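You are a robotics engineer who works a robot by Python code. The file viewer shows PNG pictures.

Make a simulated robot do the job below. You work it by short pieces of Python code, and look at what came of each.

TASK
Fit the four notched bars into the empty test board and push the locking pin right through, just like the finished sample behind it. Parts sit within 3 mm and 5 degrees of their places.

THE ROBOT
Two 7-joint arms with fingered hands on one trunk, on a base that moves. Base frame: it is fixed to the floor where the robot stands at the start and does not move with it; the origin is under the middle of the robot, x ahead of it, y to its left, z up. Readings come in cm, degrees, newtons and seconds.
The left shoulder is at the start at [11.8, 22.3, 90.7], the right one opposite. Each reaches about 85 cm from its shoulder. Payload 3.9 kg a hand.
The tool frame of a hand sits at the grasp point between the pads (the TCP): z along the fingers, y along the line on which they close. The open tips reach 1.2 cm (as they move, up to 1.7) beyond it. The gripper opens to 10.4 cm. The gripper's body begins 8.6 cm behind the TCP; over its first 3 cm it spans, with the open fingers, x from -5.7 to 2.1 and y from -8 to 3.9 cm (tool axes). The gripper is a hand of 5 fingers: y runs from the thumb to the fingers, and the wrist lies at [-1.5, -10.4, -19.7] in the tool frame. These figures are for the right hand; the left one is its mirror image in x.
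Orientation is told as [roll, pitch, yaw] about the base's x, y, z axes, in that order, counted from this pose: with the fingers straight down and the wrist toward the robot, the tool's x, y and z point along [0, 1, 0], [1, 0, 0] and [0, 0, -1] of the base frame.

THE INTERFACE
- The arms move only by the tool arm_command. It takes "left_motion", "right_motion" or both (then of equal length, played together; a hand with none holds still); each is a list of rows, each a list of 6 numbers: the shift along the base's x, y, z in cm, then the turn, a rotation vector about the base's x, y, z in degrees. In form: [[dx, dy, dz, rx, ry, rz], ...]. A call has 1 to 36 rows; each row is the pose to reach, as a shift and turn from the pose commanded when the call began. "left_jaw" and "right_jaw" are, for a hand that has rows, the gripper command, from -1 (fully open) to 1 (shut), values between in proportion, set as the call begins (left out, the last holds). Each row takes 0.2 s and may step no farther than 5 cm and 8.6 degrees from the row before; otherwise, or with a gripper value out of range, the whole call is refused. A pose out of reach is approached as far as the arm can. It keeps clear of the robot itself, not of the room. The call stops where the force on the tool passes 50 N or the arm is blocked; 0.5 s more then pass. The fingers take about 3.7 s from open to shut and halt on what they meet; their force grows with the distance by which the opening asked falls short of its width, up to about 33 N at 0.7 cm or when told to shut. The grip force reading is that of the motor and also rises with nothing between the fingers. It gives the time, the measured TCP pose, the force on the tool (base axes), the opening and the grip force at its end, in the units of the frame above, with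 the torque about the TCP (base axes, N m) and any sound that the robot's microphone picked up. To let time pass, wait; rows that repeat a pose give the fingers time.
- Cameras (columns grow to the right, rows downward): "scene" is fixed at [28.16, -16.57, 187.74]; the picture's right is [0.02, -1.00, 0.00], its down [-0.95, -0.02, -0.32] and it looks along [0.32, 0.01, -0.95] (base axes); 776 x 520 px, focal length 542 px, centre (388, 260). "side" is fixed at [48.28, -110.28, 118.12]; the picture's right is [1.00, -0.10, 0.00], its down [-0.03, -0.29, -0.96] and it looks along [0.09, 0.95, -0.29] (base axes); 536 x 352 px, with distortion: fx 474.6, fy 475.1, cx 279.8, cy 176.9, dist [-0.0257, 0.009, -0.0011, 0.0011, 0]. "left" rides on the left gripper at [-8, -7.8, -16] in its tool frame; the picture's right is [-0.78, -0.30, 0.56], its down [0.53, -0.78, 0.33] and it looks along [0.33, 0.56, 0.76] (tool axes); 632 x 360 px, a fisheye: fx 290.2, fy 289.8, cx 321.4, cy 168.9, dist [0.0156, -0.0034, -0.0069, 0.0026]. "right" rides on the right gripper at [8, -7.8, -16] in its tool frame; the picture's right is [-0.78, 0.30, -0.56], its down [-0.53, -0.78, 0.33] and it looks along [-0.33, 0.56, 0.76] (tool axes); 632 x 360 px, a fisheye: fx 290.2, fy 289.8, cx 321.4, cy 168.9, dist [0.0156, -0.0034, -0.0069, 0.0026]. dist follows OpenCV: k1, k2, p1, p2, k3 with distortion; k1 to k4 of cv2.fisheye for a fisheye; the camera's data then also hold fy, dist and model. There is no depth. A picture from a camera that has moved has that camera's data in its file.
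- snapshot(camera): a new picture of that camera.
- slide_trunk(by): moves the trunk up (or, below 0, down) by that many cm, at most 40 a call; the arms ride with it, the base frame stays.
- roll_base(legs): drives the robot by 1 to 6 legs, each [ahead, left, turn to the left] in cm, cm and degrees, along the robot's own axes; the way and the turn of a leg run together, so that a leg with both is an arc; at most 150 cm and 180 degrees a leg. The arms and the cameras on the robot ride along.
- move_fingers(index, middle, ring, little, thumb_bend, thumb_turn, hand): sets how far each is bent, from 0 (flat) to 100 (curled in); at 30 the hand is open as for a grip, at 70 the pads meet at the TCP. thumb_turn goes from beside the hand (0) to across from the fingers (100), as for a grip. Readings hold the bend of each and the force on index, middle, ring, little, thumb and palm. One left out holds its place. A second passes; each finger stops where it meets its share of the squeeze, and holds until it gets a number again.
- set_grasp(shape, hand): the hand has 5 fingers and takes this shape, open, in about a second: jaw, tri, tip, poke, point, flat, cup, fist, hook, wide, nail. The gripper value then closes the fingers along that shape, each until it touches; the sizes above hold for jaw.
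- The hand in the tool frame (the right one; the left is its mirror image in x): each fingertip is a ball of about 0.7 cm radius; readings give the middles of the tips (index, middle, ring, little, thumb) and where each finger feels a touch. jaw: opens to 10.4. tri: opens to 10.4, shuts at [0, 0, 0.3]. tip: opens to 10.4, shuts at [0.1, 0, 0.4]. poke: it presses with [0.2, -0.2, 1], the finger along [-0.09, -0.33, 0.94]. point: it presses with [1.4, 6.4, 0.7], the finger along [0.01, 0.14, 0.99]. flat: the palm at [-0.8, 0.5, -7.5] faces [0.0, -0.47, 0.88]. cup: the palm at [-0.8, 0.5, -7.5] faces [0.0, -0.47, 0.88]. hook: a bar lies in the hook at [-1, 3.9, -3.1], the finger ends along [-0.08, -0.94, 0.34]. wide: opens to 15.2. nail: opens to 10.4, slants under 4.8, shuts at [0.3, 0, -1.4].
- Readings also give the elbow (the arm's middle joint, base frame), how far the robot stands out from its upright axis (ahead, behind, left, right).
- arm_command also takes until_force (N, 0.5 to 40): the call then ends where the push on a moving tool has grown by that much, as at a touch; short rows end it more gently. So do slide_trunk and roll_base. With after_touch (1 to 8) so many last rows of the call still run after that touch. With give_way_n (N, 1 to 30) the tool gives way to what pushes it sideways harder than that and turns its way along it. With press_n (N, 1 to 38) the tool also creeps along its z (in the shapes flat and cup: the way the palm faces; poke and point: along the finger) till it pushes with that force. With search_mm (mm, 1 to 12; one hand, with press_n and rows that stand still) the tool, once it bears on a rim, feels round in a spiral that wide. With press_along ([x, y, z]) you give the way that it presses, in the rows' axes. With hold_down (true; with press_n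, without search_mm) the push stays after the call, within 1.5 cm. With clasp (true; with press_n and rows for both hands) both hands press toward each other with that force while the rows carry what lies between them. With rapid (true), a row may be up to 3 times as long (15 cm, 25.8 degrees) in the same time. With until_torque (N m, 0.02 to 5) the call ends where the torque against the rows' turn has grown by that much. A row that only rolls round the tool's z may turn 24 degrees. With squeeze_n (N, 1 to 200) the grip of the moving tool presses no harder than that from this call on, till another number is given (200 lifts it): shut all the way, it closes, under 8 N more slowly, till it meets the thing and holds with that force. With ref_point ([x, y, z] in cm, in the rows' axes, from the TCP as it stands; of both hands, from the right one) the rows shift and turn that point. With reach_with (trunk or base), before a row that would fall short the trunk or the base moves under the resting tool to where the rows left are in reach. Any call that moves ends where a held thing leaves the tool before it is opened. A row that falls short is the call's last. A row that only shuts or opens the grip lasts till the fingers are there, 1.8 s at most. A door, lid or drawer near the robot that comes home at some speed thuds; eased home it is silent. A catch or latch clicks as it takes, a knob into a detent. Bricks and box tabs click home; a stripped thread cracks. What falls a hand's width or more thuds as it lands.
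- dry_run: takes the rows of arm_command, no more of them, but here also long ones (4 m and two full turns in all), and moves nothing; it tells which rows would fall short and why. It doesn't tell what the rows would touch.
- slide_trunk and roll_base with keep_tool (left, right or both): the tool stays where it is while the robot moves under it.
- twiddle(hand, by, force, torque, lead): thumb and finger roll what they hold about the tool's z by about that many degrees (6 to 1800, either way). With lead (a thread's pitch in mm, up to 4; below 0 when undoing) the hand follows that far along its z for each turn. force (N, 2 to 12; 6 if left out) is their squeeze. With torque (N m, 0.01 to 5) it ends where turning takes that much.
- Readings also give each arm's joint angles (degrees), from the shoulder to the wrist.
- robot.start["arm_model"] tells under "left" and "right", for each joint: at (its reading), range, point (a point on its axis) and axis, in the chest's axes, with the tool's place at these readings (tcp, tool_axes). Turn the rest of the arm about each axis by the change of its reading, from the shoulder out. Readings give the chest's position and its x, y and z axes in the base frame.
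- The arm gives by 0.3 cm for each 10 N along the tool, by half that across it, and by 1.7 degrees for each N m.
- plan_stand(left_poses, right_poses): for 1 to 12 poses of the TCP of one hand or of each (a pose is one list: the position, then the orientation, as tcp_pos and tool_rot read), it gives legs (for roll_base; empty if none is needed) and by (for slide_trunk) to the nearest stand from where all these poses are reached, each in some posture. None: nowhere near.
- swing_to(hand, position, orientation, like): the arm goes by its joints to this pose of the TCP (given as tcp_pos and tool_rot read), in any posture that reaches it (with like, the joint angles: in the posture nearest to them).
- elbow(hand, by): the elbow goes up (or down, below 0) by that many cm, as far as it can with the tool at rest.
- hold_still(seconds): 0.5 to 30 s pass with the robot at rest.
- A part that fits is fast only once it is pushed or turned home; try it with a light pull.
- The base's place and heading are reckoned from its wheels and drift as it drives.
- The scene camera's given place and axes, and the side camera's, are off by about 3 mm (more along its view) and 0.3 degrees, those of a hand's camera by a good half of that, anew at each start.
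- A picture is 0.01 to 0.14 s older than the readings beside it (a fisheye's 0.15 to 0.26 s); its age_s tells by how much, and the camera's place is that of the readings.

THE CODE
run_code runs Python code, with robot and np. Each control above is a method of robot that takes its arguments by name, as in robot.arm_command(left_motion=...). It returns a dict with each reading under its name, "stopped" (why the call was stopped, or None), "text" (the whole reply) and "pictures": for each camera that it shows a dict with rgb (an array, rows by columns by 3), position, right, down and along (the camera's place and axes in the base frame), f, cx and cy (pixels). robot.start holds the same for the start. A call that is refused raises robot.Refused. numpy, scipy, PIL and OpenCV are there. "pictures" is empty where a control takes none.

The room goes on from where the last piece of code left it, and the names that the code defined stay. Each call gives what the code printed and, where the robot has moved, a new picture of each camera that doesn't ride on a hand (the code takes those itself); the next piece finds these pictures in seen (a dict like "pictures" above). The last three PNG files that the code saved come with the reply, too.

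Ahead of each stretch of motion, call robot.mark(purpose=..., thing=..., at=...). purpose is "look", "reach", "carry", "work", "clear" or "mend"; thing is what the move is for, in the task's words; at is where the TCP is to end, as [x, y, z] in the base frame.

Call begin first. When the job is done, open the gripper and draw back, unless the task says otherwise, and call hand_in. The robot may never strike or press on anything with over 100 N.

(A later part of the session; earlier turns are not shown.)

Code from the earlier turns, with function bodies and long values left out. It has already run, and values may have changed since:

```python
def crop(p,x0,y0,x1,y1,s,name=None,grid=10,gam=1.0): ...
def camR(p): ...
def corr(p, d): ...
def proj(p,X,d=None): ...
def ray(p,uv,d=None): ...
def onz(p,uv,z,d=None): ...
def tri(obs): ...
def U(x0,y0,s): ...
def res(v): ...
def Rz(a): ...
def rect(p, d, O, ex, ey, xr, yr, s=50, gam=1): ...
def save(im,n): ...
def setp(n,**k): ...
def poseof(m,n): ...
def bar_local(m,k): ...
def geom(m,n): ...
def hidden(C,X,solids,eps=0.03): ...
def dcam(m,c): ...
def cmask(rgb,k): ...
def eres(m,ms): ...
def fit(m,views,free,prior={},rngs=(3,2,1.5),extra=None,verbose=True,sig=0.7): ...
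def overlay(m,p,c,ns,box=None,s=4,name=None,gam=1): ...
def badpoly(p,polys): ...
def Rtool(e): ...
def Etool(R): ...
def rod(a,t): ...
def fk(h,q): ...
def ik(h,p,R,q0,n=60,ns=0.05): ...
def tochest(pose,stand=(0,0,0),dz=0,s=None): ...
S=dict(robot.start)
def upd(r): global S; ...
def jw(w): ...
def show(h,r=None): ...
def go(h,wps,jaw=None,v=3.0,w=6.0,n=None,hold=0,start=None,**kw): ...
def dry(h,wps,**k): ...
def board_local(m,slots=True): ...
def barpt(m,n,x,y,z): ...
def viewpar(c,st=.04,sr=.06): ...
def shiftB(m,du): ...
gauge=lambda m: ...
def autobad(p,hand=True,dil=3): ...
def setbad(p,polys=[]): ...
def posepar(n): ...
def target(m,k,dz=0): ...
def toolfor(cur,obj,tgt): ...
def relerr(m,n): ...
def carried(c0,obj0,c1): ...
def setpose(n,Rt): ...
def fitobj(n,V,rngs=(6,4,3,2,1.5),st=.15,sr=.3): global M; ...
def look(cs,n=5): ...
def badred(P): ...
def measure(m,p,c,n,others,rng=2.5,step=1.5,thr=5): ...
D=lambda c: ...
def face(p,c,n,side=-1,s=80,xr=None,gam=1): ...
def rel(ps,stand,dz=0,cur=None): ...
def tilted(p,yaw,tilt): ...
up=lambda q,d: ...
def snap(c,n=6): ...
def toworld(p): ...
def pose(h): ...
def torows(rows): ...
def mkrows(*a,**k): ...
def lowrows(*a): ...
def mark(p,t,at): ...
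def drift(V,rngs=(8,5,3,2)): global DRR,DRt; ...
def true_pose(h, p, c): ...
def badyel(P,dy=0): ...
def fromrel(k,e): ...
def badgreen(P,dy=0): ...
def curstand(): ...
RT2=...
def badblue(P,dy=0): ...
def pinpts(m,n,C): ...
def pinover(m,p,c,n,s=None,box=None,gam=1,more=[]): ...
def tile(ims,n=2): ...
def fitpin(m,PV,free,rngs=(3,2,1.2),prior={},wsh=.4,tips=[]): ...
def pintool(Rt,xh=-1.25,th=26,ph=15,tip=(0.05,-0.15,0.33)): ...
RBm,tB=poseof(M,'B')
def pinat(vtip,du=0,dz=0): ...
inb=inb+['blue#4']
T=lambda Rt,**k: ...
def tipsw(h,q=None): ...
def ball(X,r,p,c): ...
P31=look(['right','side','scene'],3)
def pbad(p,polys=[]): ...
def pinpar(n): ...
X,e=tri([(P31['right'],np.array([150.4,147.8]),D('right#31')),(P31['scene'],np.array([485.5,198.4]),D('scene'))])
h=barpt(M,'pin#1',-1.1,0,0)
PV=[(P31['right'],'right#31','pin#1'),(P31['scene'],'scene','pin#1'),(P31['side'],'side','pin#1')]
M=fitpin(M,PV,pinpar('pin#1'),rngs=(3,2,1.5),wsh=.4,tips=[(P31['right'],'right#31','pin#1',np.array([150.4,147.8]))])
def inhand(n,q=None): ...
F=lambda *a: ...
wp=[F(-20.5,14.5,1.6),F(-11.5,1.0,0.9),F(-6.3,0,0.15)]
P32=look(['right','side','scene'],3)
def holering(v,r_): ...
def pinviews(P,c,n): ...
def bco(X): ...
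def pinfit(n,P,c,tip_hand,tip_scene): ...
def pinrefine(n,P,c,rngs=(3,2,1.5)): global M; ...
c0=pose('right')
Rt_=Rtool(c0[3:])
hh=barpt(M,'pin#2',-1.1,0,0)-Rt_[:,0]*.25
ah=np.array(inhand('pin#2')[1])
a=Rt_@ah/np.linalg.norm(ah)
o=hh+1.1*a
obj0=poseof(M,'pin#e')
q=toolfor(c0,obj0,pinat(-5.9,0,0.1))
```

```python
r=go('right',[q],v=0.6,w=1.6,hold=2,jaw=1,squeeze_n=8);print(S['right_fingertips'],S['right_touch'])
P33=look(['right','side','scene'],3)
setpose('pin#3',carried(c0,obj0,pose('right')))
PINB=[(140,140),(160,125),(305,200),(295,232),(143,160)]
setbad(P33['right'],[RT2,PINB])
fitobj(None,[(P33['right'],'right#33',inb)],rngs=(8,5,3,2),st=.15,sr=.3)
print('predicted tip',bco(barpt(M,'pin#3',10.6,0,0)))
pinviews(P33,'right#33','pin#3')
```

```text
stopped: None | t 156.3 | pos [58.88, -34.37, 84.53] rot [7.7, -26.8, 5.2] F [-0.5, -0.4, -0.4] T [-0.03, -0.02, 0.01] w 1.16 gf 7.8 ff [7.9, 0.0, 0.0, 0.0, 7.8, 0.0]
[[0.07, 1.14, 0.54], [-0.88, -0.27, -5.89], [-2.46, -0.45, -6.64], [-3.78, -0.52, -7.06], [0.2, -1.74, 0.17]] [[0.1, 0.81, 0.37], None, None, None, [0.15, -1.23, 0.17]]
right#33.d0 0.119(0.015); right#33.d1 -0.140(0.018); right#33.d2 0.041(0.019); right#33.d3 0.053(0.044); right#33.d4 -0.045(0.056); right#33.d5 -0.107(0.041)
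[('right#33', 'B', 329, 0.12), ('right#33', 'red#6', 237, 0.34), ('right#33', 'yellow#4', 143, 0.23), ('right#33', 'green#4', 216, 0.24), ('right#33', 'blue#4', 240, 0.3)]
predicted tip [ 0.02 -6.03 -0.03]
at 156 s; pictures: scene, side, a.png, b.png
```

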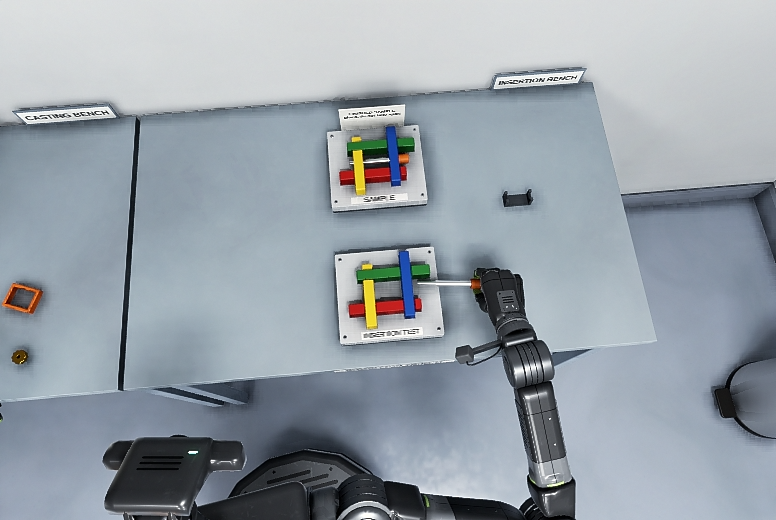

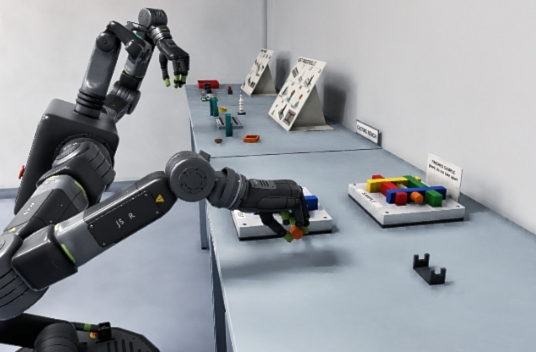

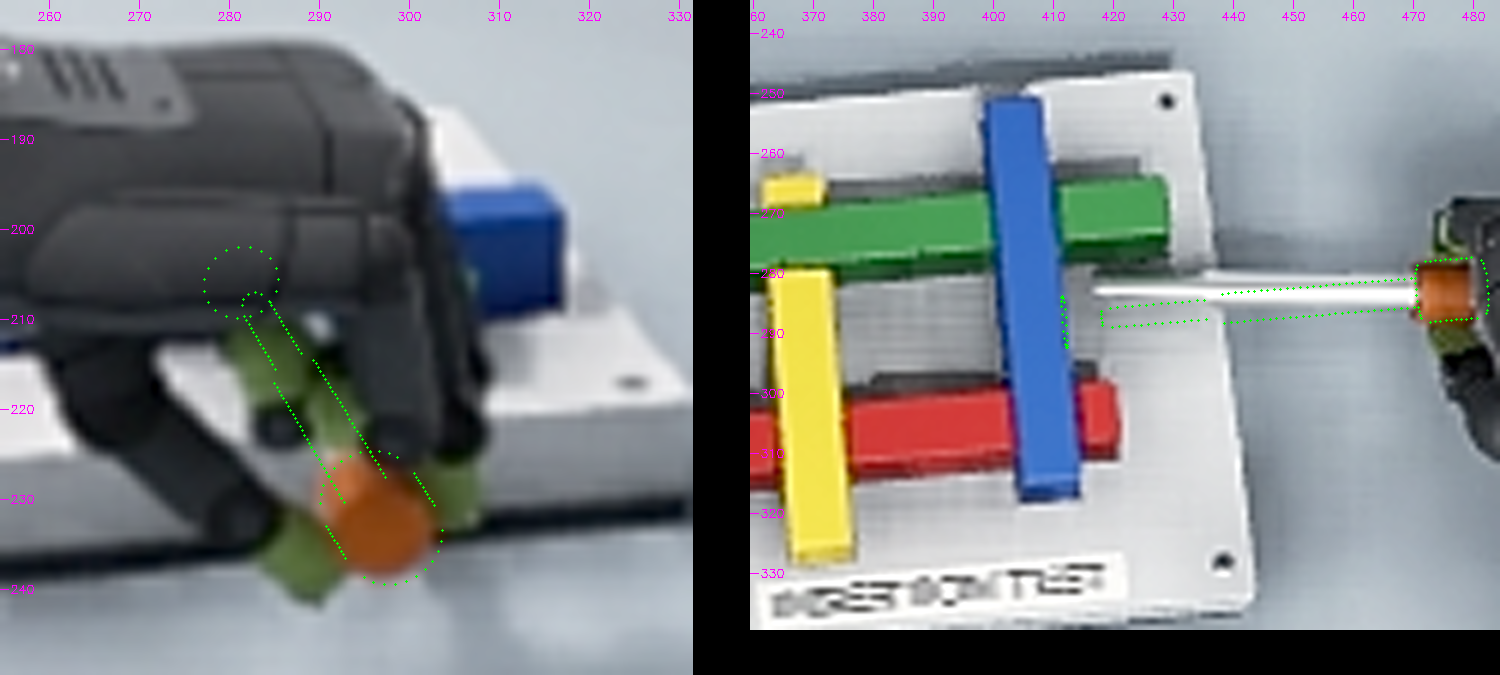

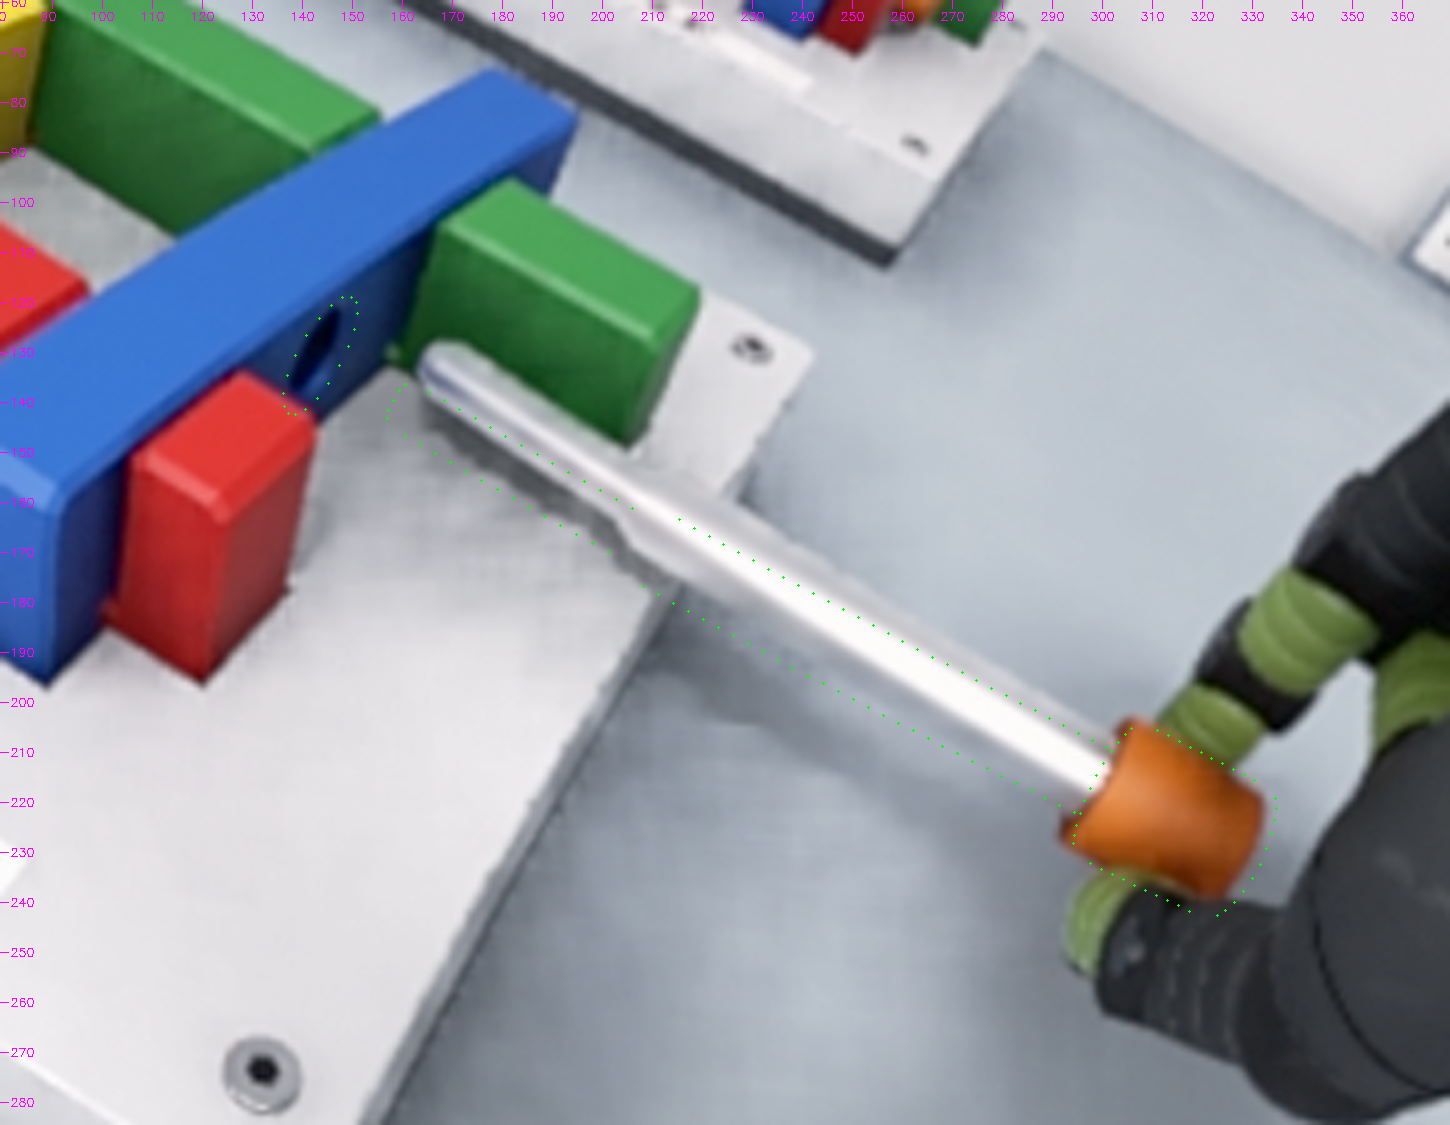

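```python
pinfit('pin#3',P33,'right#33',[164.2,131.3],[417.0,282.2])
pinviews(P33,'right#33','pin#3')
save(pinover(M,P33['scene'],'scene','pin#3',s=16,box=(405,268,490,298)),'c.png')
```

```text
tip by two rays [ 1.11 -5.85 -0.01] [array([0.9, 0. ]), array([-0.2,  0.2])]
pin#3.x 58.706(0.027); pin#3.y -33.111(0.016); pin#3.z 84.440(0.024); pin#3.yaw 88.683(0.408); pin#3.ry 1.627(0.373)
tip [ 1.44 -6.01 -0.39] head [ -0.12 -17.5   -0.07] in hand (array([ 1.2 , -0.07,  0.23]), [0.974, 0.09, 0.21])
at 156 s; pictures: a.png, b.png, c.png
```

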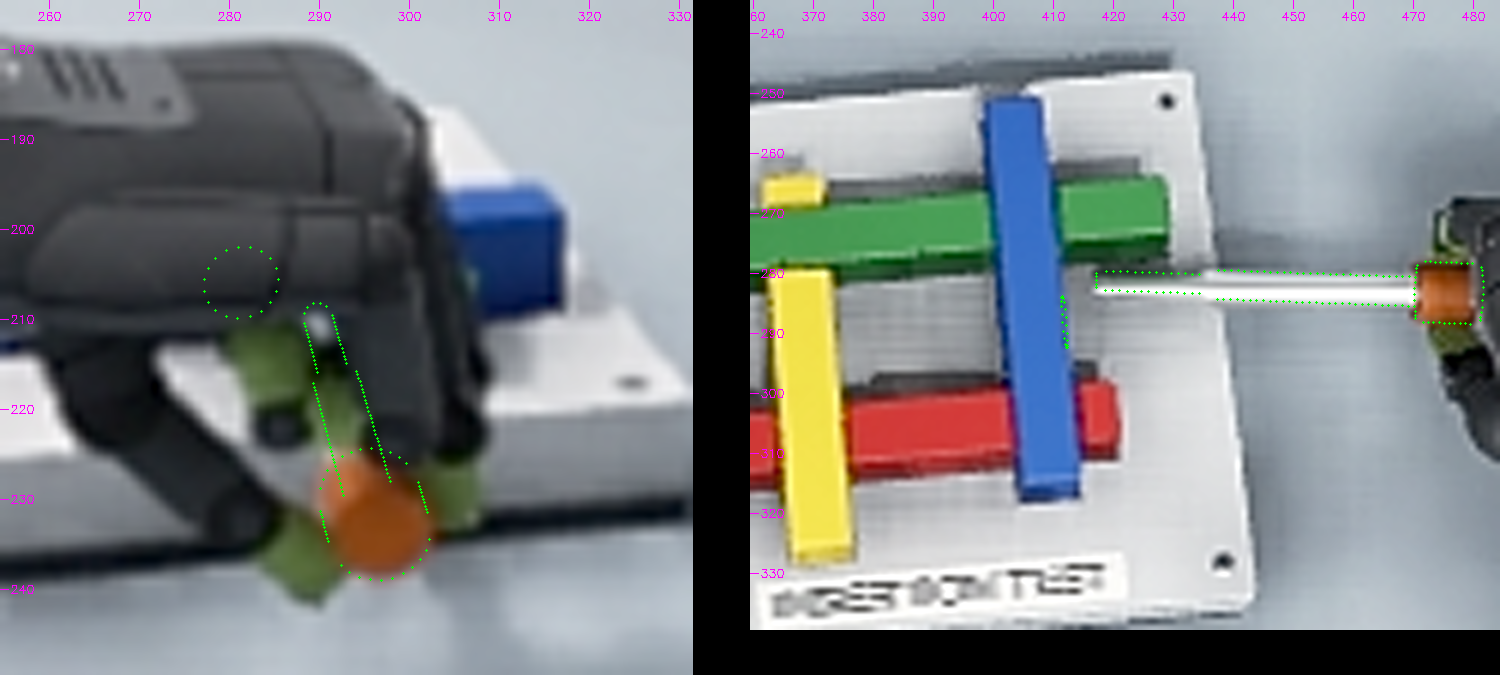

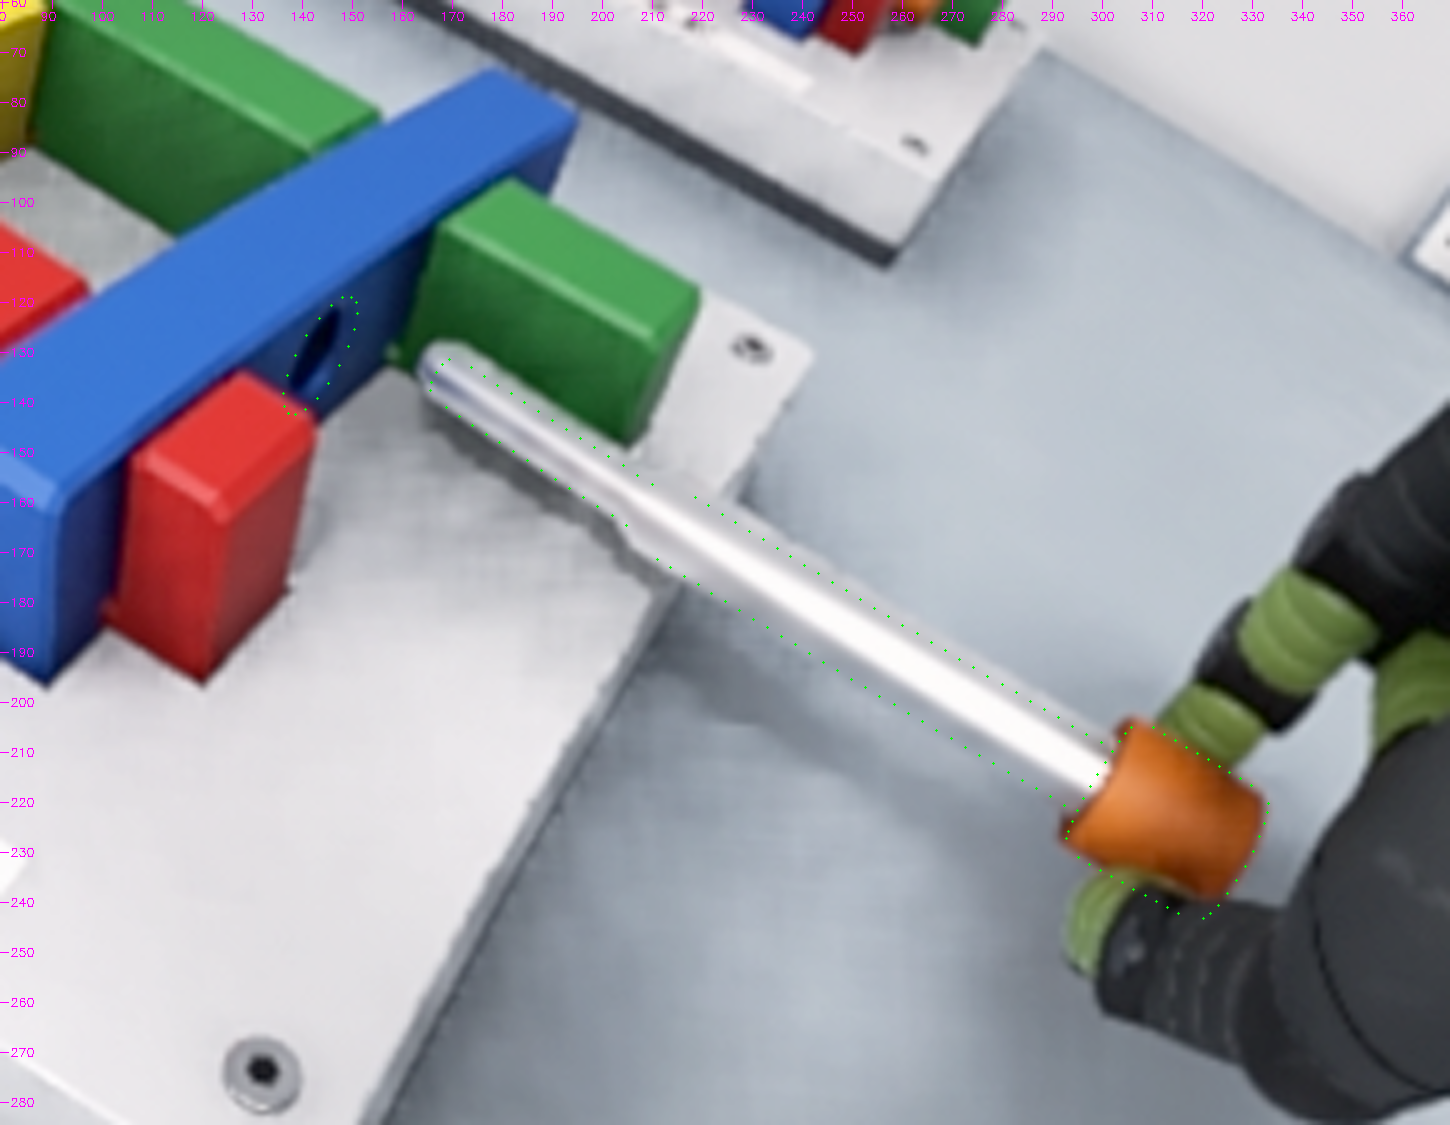

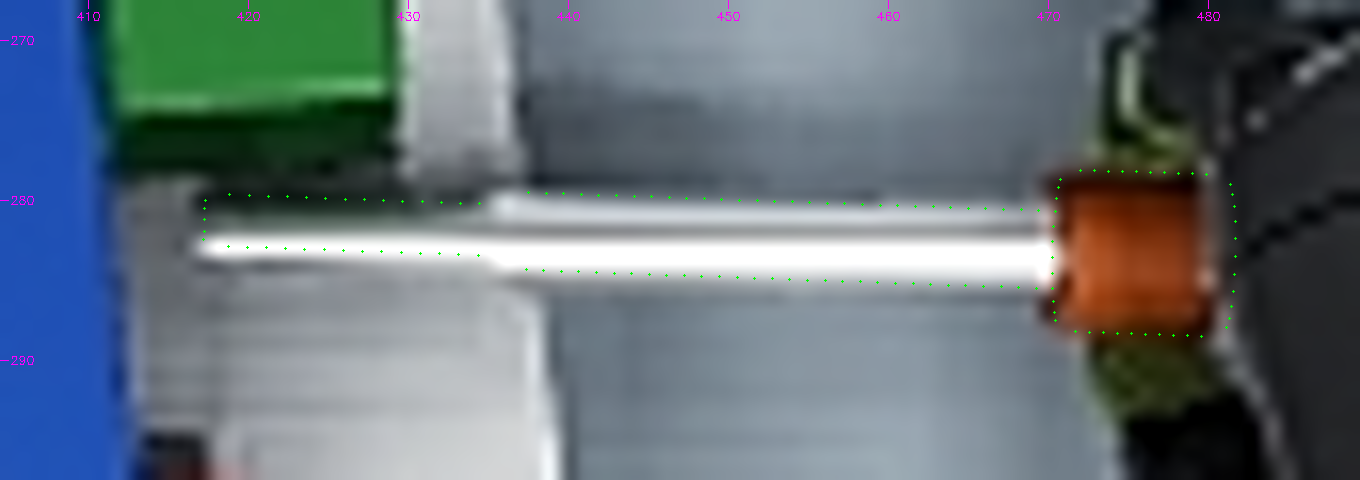

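```python
def setpin(n,tip,head):
    X=tB+RBm@(np.array(tip)+[0,0,1.42]);h=tB+RBm@(np.array(head)+[0,0,1.42]);a=(X-h)/np.linalg.norm(X-h);o=h+a
    setp(n,x=o[0],y=o[1],z=o[2],yaw=np.degrees(np.arctan2(a[1],a[0])),ry=-np.degrees(np.arcsin(a[2])),rx=0)
setpin('pin#3',[1.11,-5.9,-0.01],[-0.12,-17.45,0.0])
c0=pose('right');obj0=poseof(M,'pin#3');q=toolfor(c0,obj0,pinat(-5.45,0,0.05));print(q-c0)
r=go('right',[q],v=0.6,w=2,hold=2);print(S['right_fingertips'],S['right_touch'])
P34=look(['right','side','scene'],3)
setpose('pin#4',carried(c0,obj0,pose('right')))
setbad(P34['right'],[RT2,PINB])
fitobj(None,[(P34['right'],'right#34',inb)],rngs=(8,5,3,2),st=.15,sr=.3)
print('predicted tip',bco(barpt(M,'pin#4',10.6,0,0)))
pinviews(P34,'right#34','pin#4')
save(pinover(M,P34['scene'],'scene','pin#4',s=16,box=(405,270,490,300),more=[holering(-4.77,.85)]),'c.png')
```

```text
[ 0.1   0.43  0.05  0.06 -0.    6.05]
stopped: None | t 158.2 | pos [58.91, -33.85, 84.65] rot [7.7, -26.7, 11.4] F [0.7, -0.4, -0.5] T [0.02, -0.04, 0.03] w 1.12 gf 8.0 ff [7.8, 0.0, 0.0, 0.1, 7.7, 0.0]
[[0.03, 1.21, 0.41], [-0.88, -0.27, -5.89], [-2.46, -0.45, -6.64], [-3.78, -0.52, -7.06], [0.0, -1.71, 0.38]] [[0.08, 0.74, 0.38], None, None, None, [-0.03, -1.16, 0.21]]
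right#34.d0 0.077(0.017); right#34.d1 -0.262(0.020); right#34.d2 0.070(0.020); right#34.d3 0.030(0.046); right#34.d4 -0.041(0.058); right#34.d5 -0.072(0.043)
[('right#34', 'B', 311, 0.12), ('right#34', 'red#6', 216, 0.26), ('right#34', 'yellow#4', 180, 0.41), ('right#34', 'green#4', 209, 0.21), ('right#34', 'blue#4', 230, 0.3)]
predicted tip [-0.09 -5.35  0.11]
at 158 s; pictures: scene, side, a.png, b.png, c.png
```

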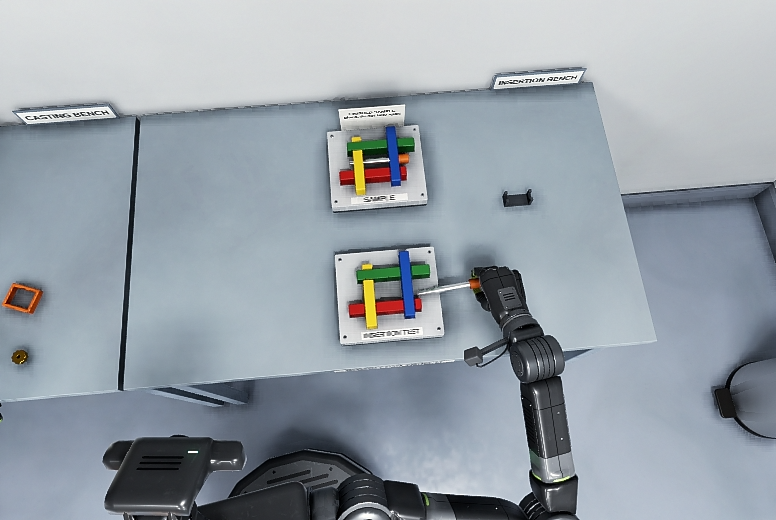

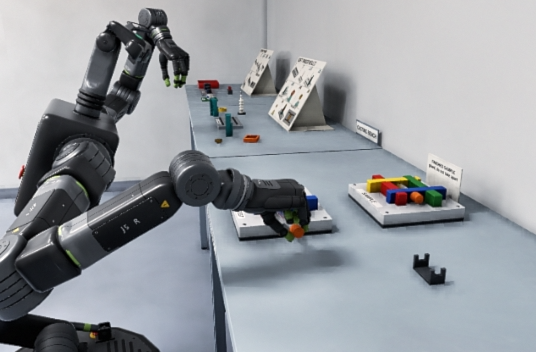

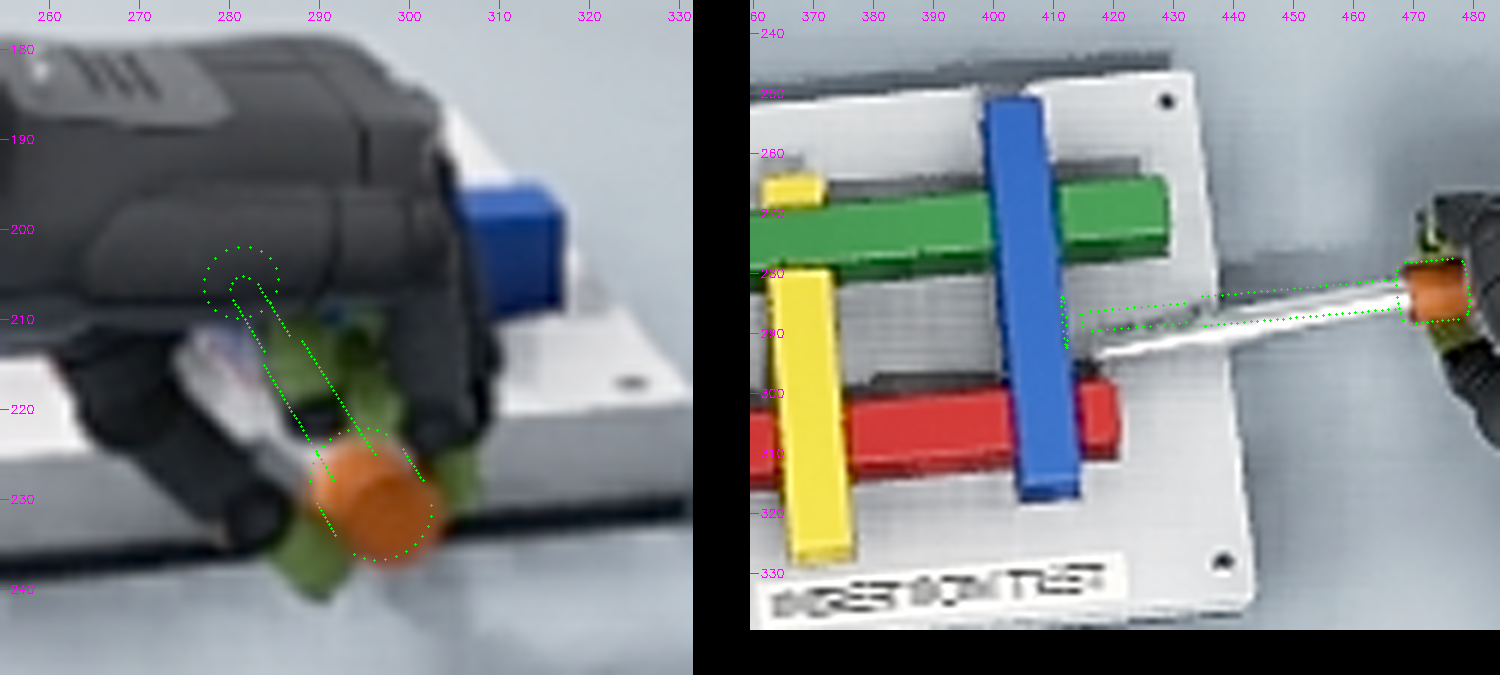

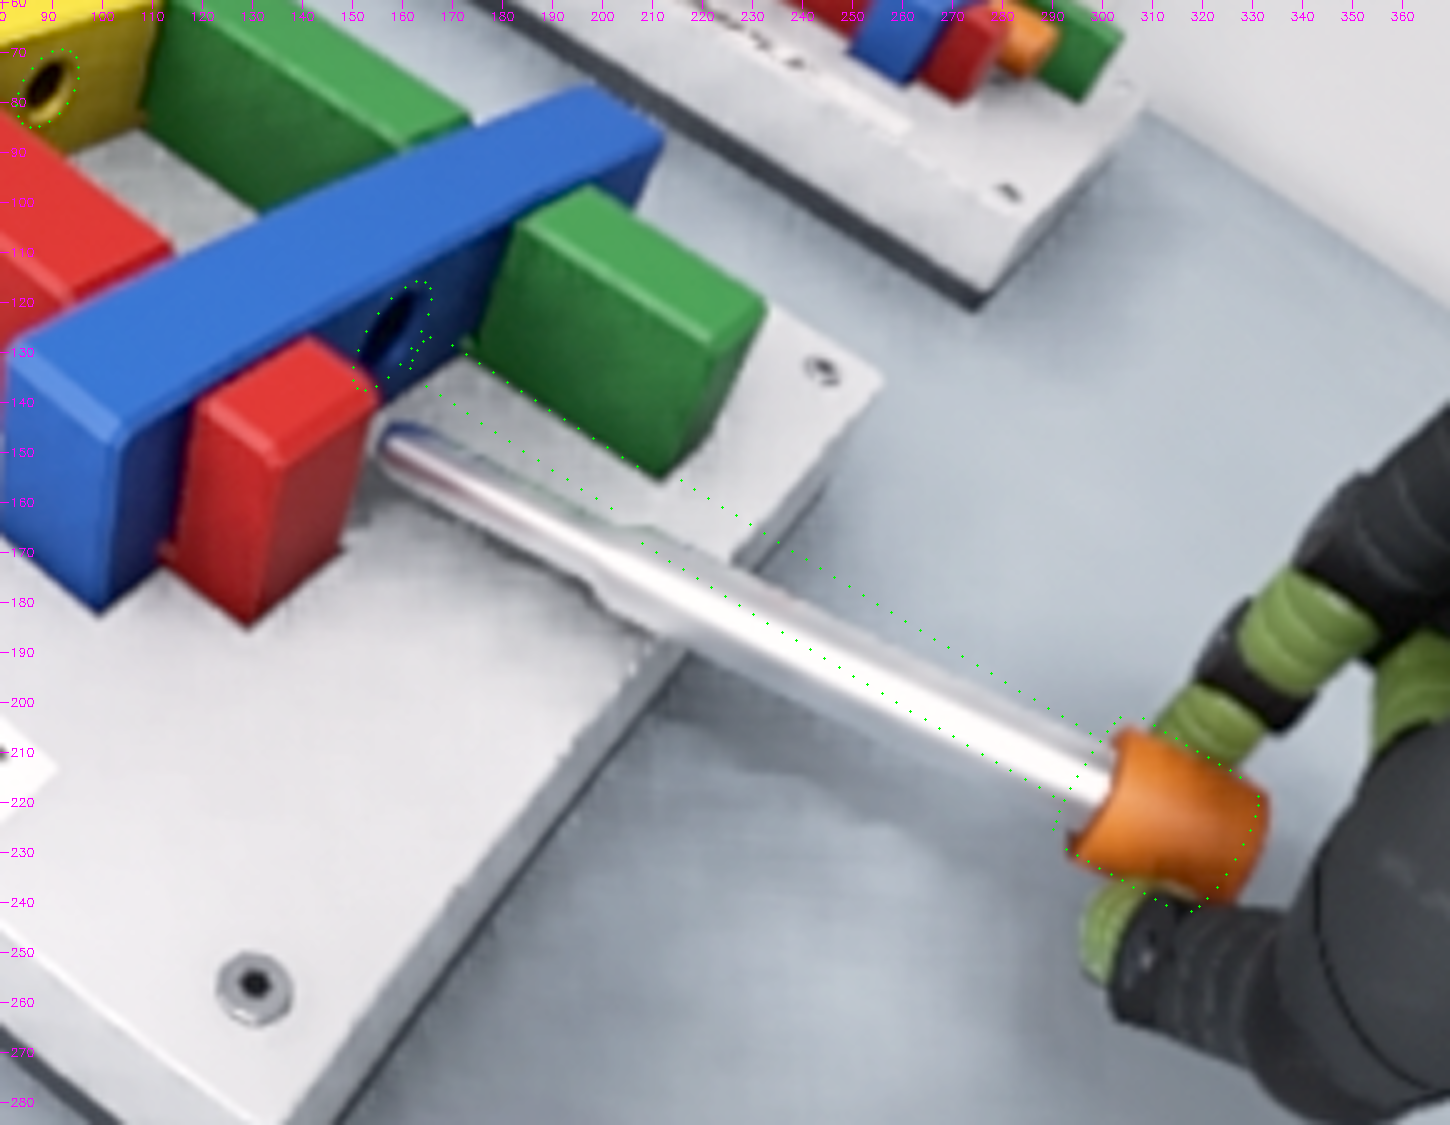

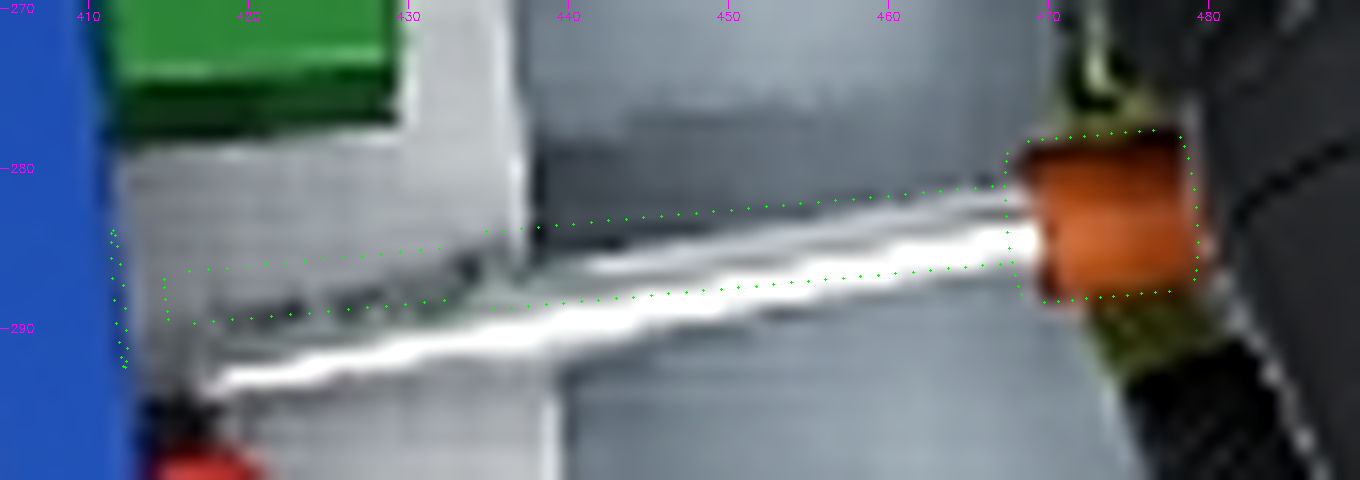

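```python
def headfit(n,P,c):
    global M
    pbad(P['right'],[[(291,238),(302,231),(326,235),(330,260),(291,260)]])
    u0,v0=proj(P['side'],barpt(M,n,-2,0,0),D('side'))[0];pbad(P['side'],[[(u0-60,v0-60),(u0+20,v0-60),(u0+20,v0-4),(u0-5,v0-4),(u0-5,v0+10),(u0-60,v0+10)]])
    u0,v0=proj(P['scene'],barpt(M,n,-2,0,0),D('scene'))[0];pbad(P['scene'],[[(u0-2,v0-10),(u0+20,v0-10),(u0+20,v0+10),(u0-2,v0+10)]])
    M=fitpin(M,[(P['right'],c,n),(P['scene'],'scene',n),(P['side'],'side',n)],pinpar(n)[:3],rngs=(4,2.5,1.5),wsh=0)
def pinfit(n,P,c,tip_hand,tip_scene):
    X,e=tri([(P['right'],np.array(tip_hand),D(c)),(P['scene'],np.array(tip_scene),D('scene'))])
    for i in range(2):
        setpin(n,bco(X),bco(barpt(M,n,-1,0,0)))
        if i==0: headfit(n,P,c)
    print('tip by two rays',bco(X),e,'| tip',bco(barpt(M,n,M['pin.l2'],0,0)),'head',bco(barpt(M,n,-1,0,0)),'in hand',inhand(n))
pinfit('pin#4',P34,'right#34',[155.6,146.8],[416.4,293.0])
pinviews(P34,'right#34','pin#4')
save(pinover(M,P34['scene'],'scene','pin#4',s=16,box=(405,270,490,300),more=[holering(-4.77,.85)]),'c.png')
```

```text
pin#4.x 58.621(0.036); pin#4.y -32.885(0.019); pin#4.z 84.461(0.030)
tip by two rays [-0.89 -5.56 -0.77] [array([ 0.9, -0. ]), array([-0.2,  0.2])] | tip [-0.87 -5.73 -0.75] head [  0.03 -17.27   0.  ] in hand (array([ 0.92, -0.15,  0.25]), [0.98, -0.02, 0.196])
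at 158 s; pictures: a.png, b.png, c.png
```

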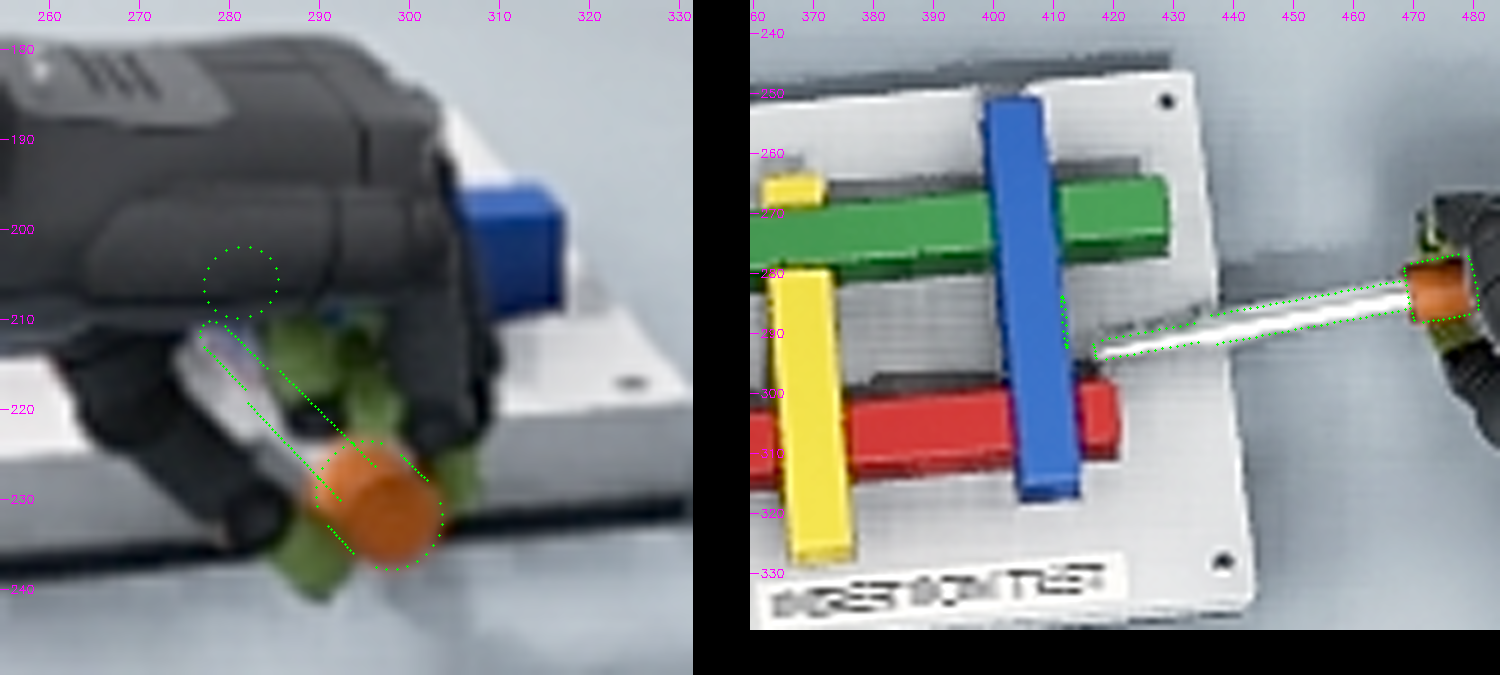

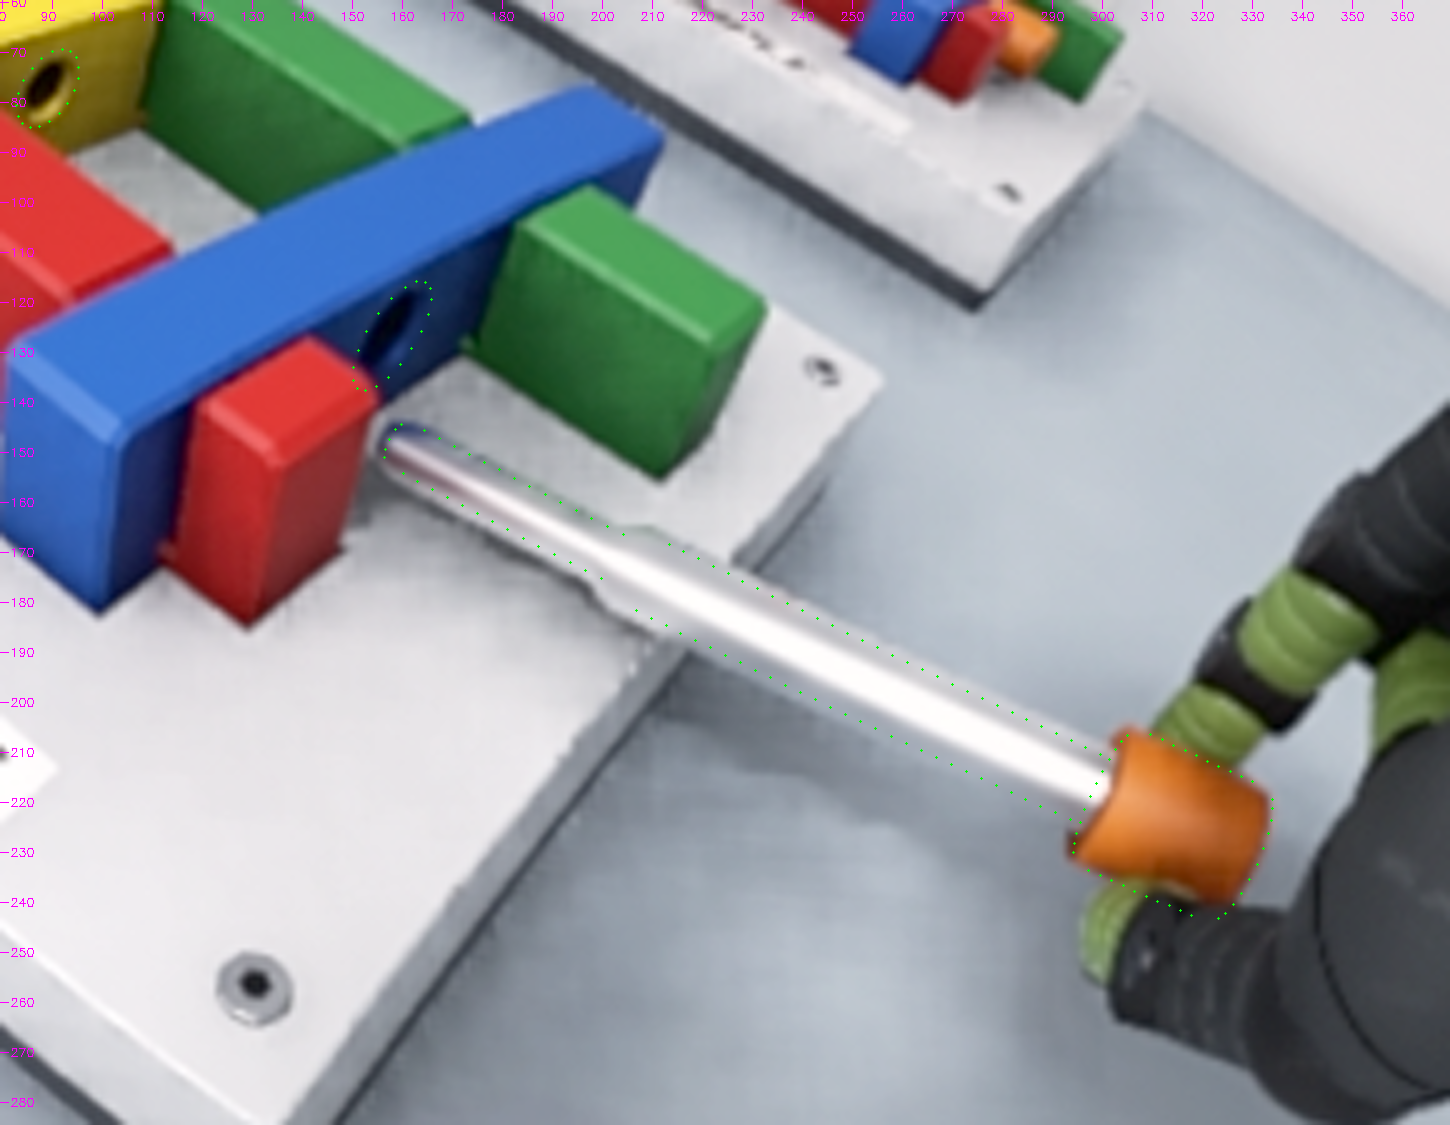

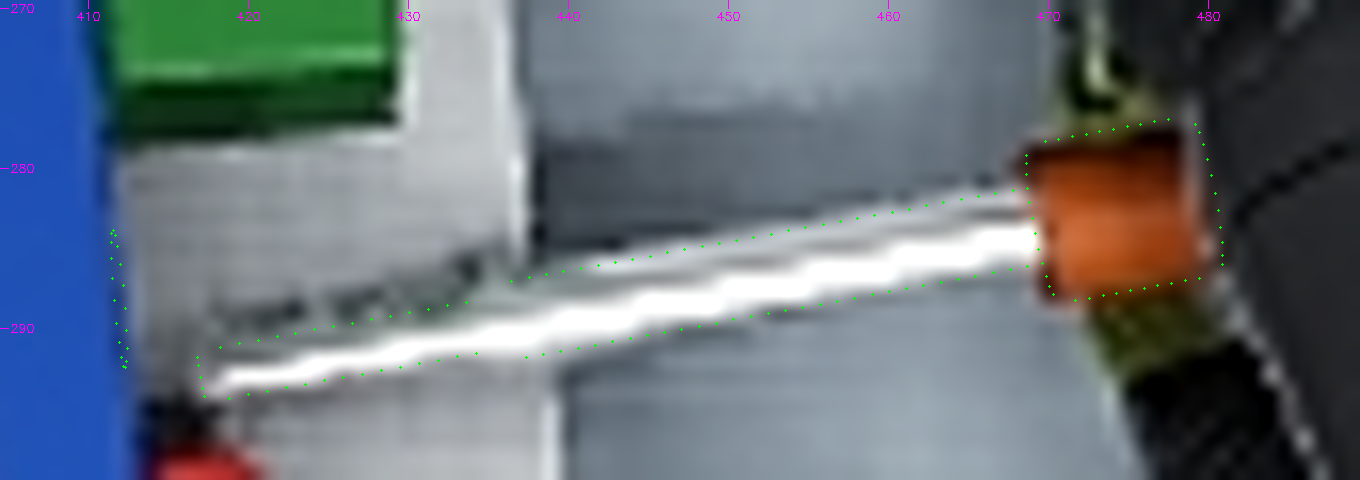

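```python
c0=pose('right');obj0=poseof(M,'pin#4');setpin('pin#t',[-0.05,-5.15,0.17],[0,-16.75,0.1]);q=toolfor(c0,obj0,poseof(M,'pin#t'));print(q-c0)
r=go('right',[q],v=0.7,w=2.4,hold=1);print(S['right_fingertips'],S['right_touch'])
P35=look(['right','side','scene'],3)
setpose('pin#5',carried(c0,obj0,pose('right')))
setbad(P35['right'],[RT2,PINB])
fitobj(None,[(P35['right'],'right#35',inb)],rngs=(8,5,3,2),st=.15,sr=.3)
print('predicted tip',bco(barpt(M,'pin#5',10.6,0,0)))
pinviews(P35,'right#35','pin#5')
save(pinover(M,P35['scene'],'scene','pin#5',s=16,box=(405,270,490,300),more=[holering(-4.77,.85)]),'c.png')
```

```text
[-0.08  0.5   0.1   4.58  0.03 -6.28]
stopped: None | t 159.5 | pos [58.81, -33.53, 84.5] rot [12.3, -26.4, 5.4] F [0.7, -1.0, 0.0] T [0.01, -0.01, 0.02] w 1.12 gf 8.0 ff [7.7, 0.0, 0.0, 0.0, 7.6, 0.0]
[[0.03, 1.21, 0.41], [-0.88, -0.27, -5.89], [-2.46, -0.45, -6.64], [-3.78, -0.52, -7.06], [0.0, -1.71, 0.38]] [[0.09, 0.65, 0.39], None, None, None, [0.0, -1.23, 0.19]]
right#35.d0 -0.144(0.017); right#35.d1 0.118(0.021); right#35.d2 -0.097(0.021); right#35.d3 -0.381(0.048); right#35.d4 -0.546(0.061); right#35.d5 -0.148(0.045)
[('right#35', 'B', 319, 0.28), ('right#35', 'red#6', 240, 0.22), ('right#35', 'yellow#4', 177, 0.25), ('right#35', 'green#4', 196, 0.29), ('right#35', 'blue#4', 203, 0.32)]
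predicted tip [-0.15 -5.33 -0.07]
at 160 s; pictures: scene, side, a.png, b.png, c.png
```

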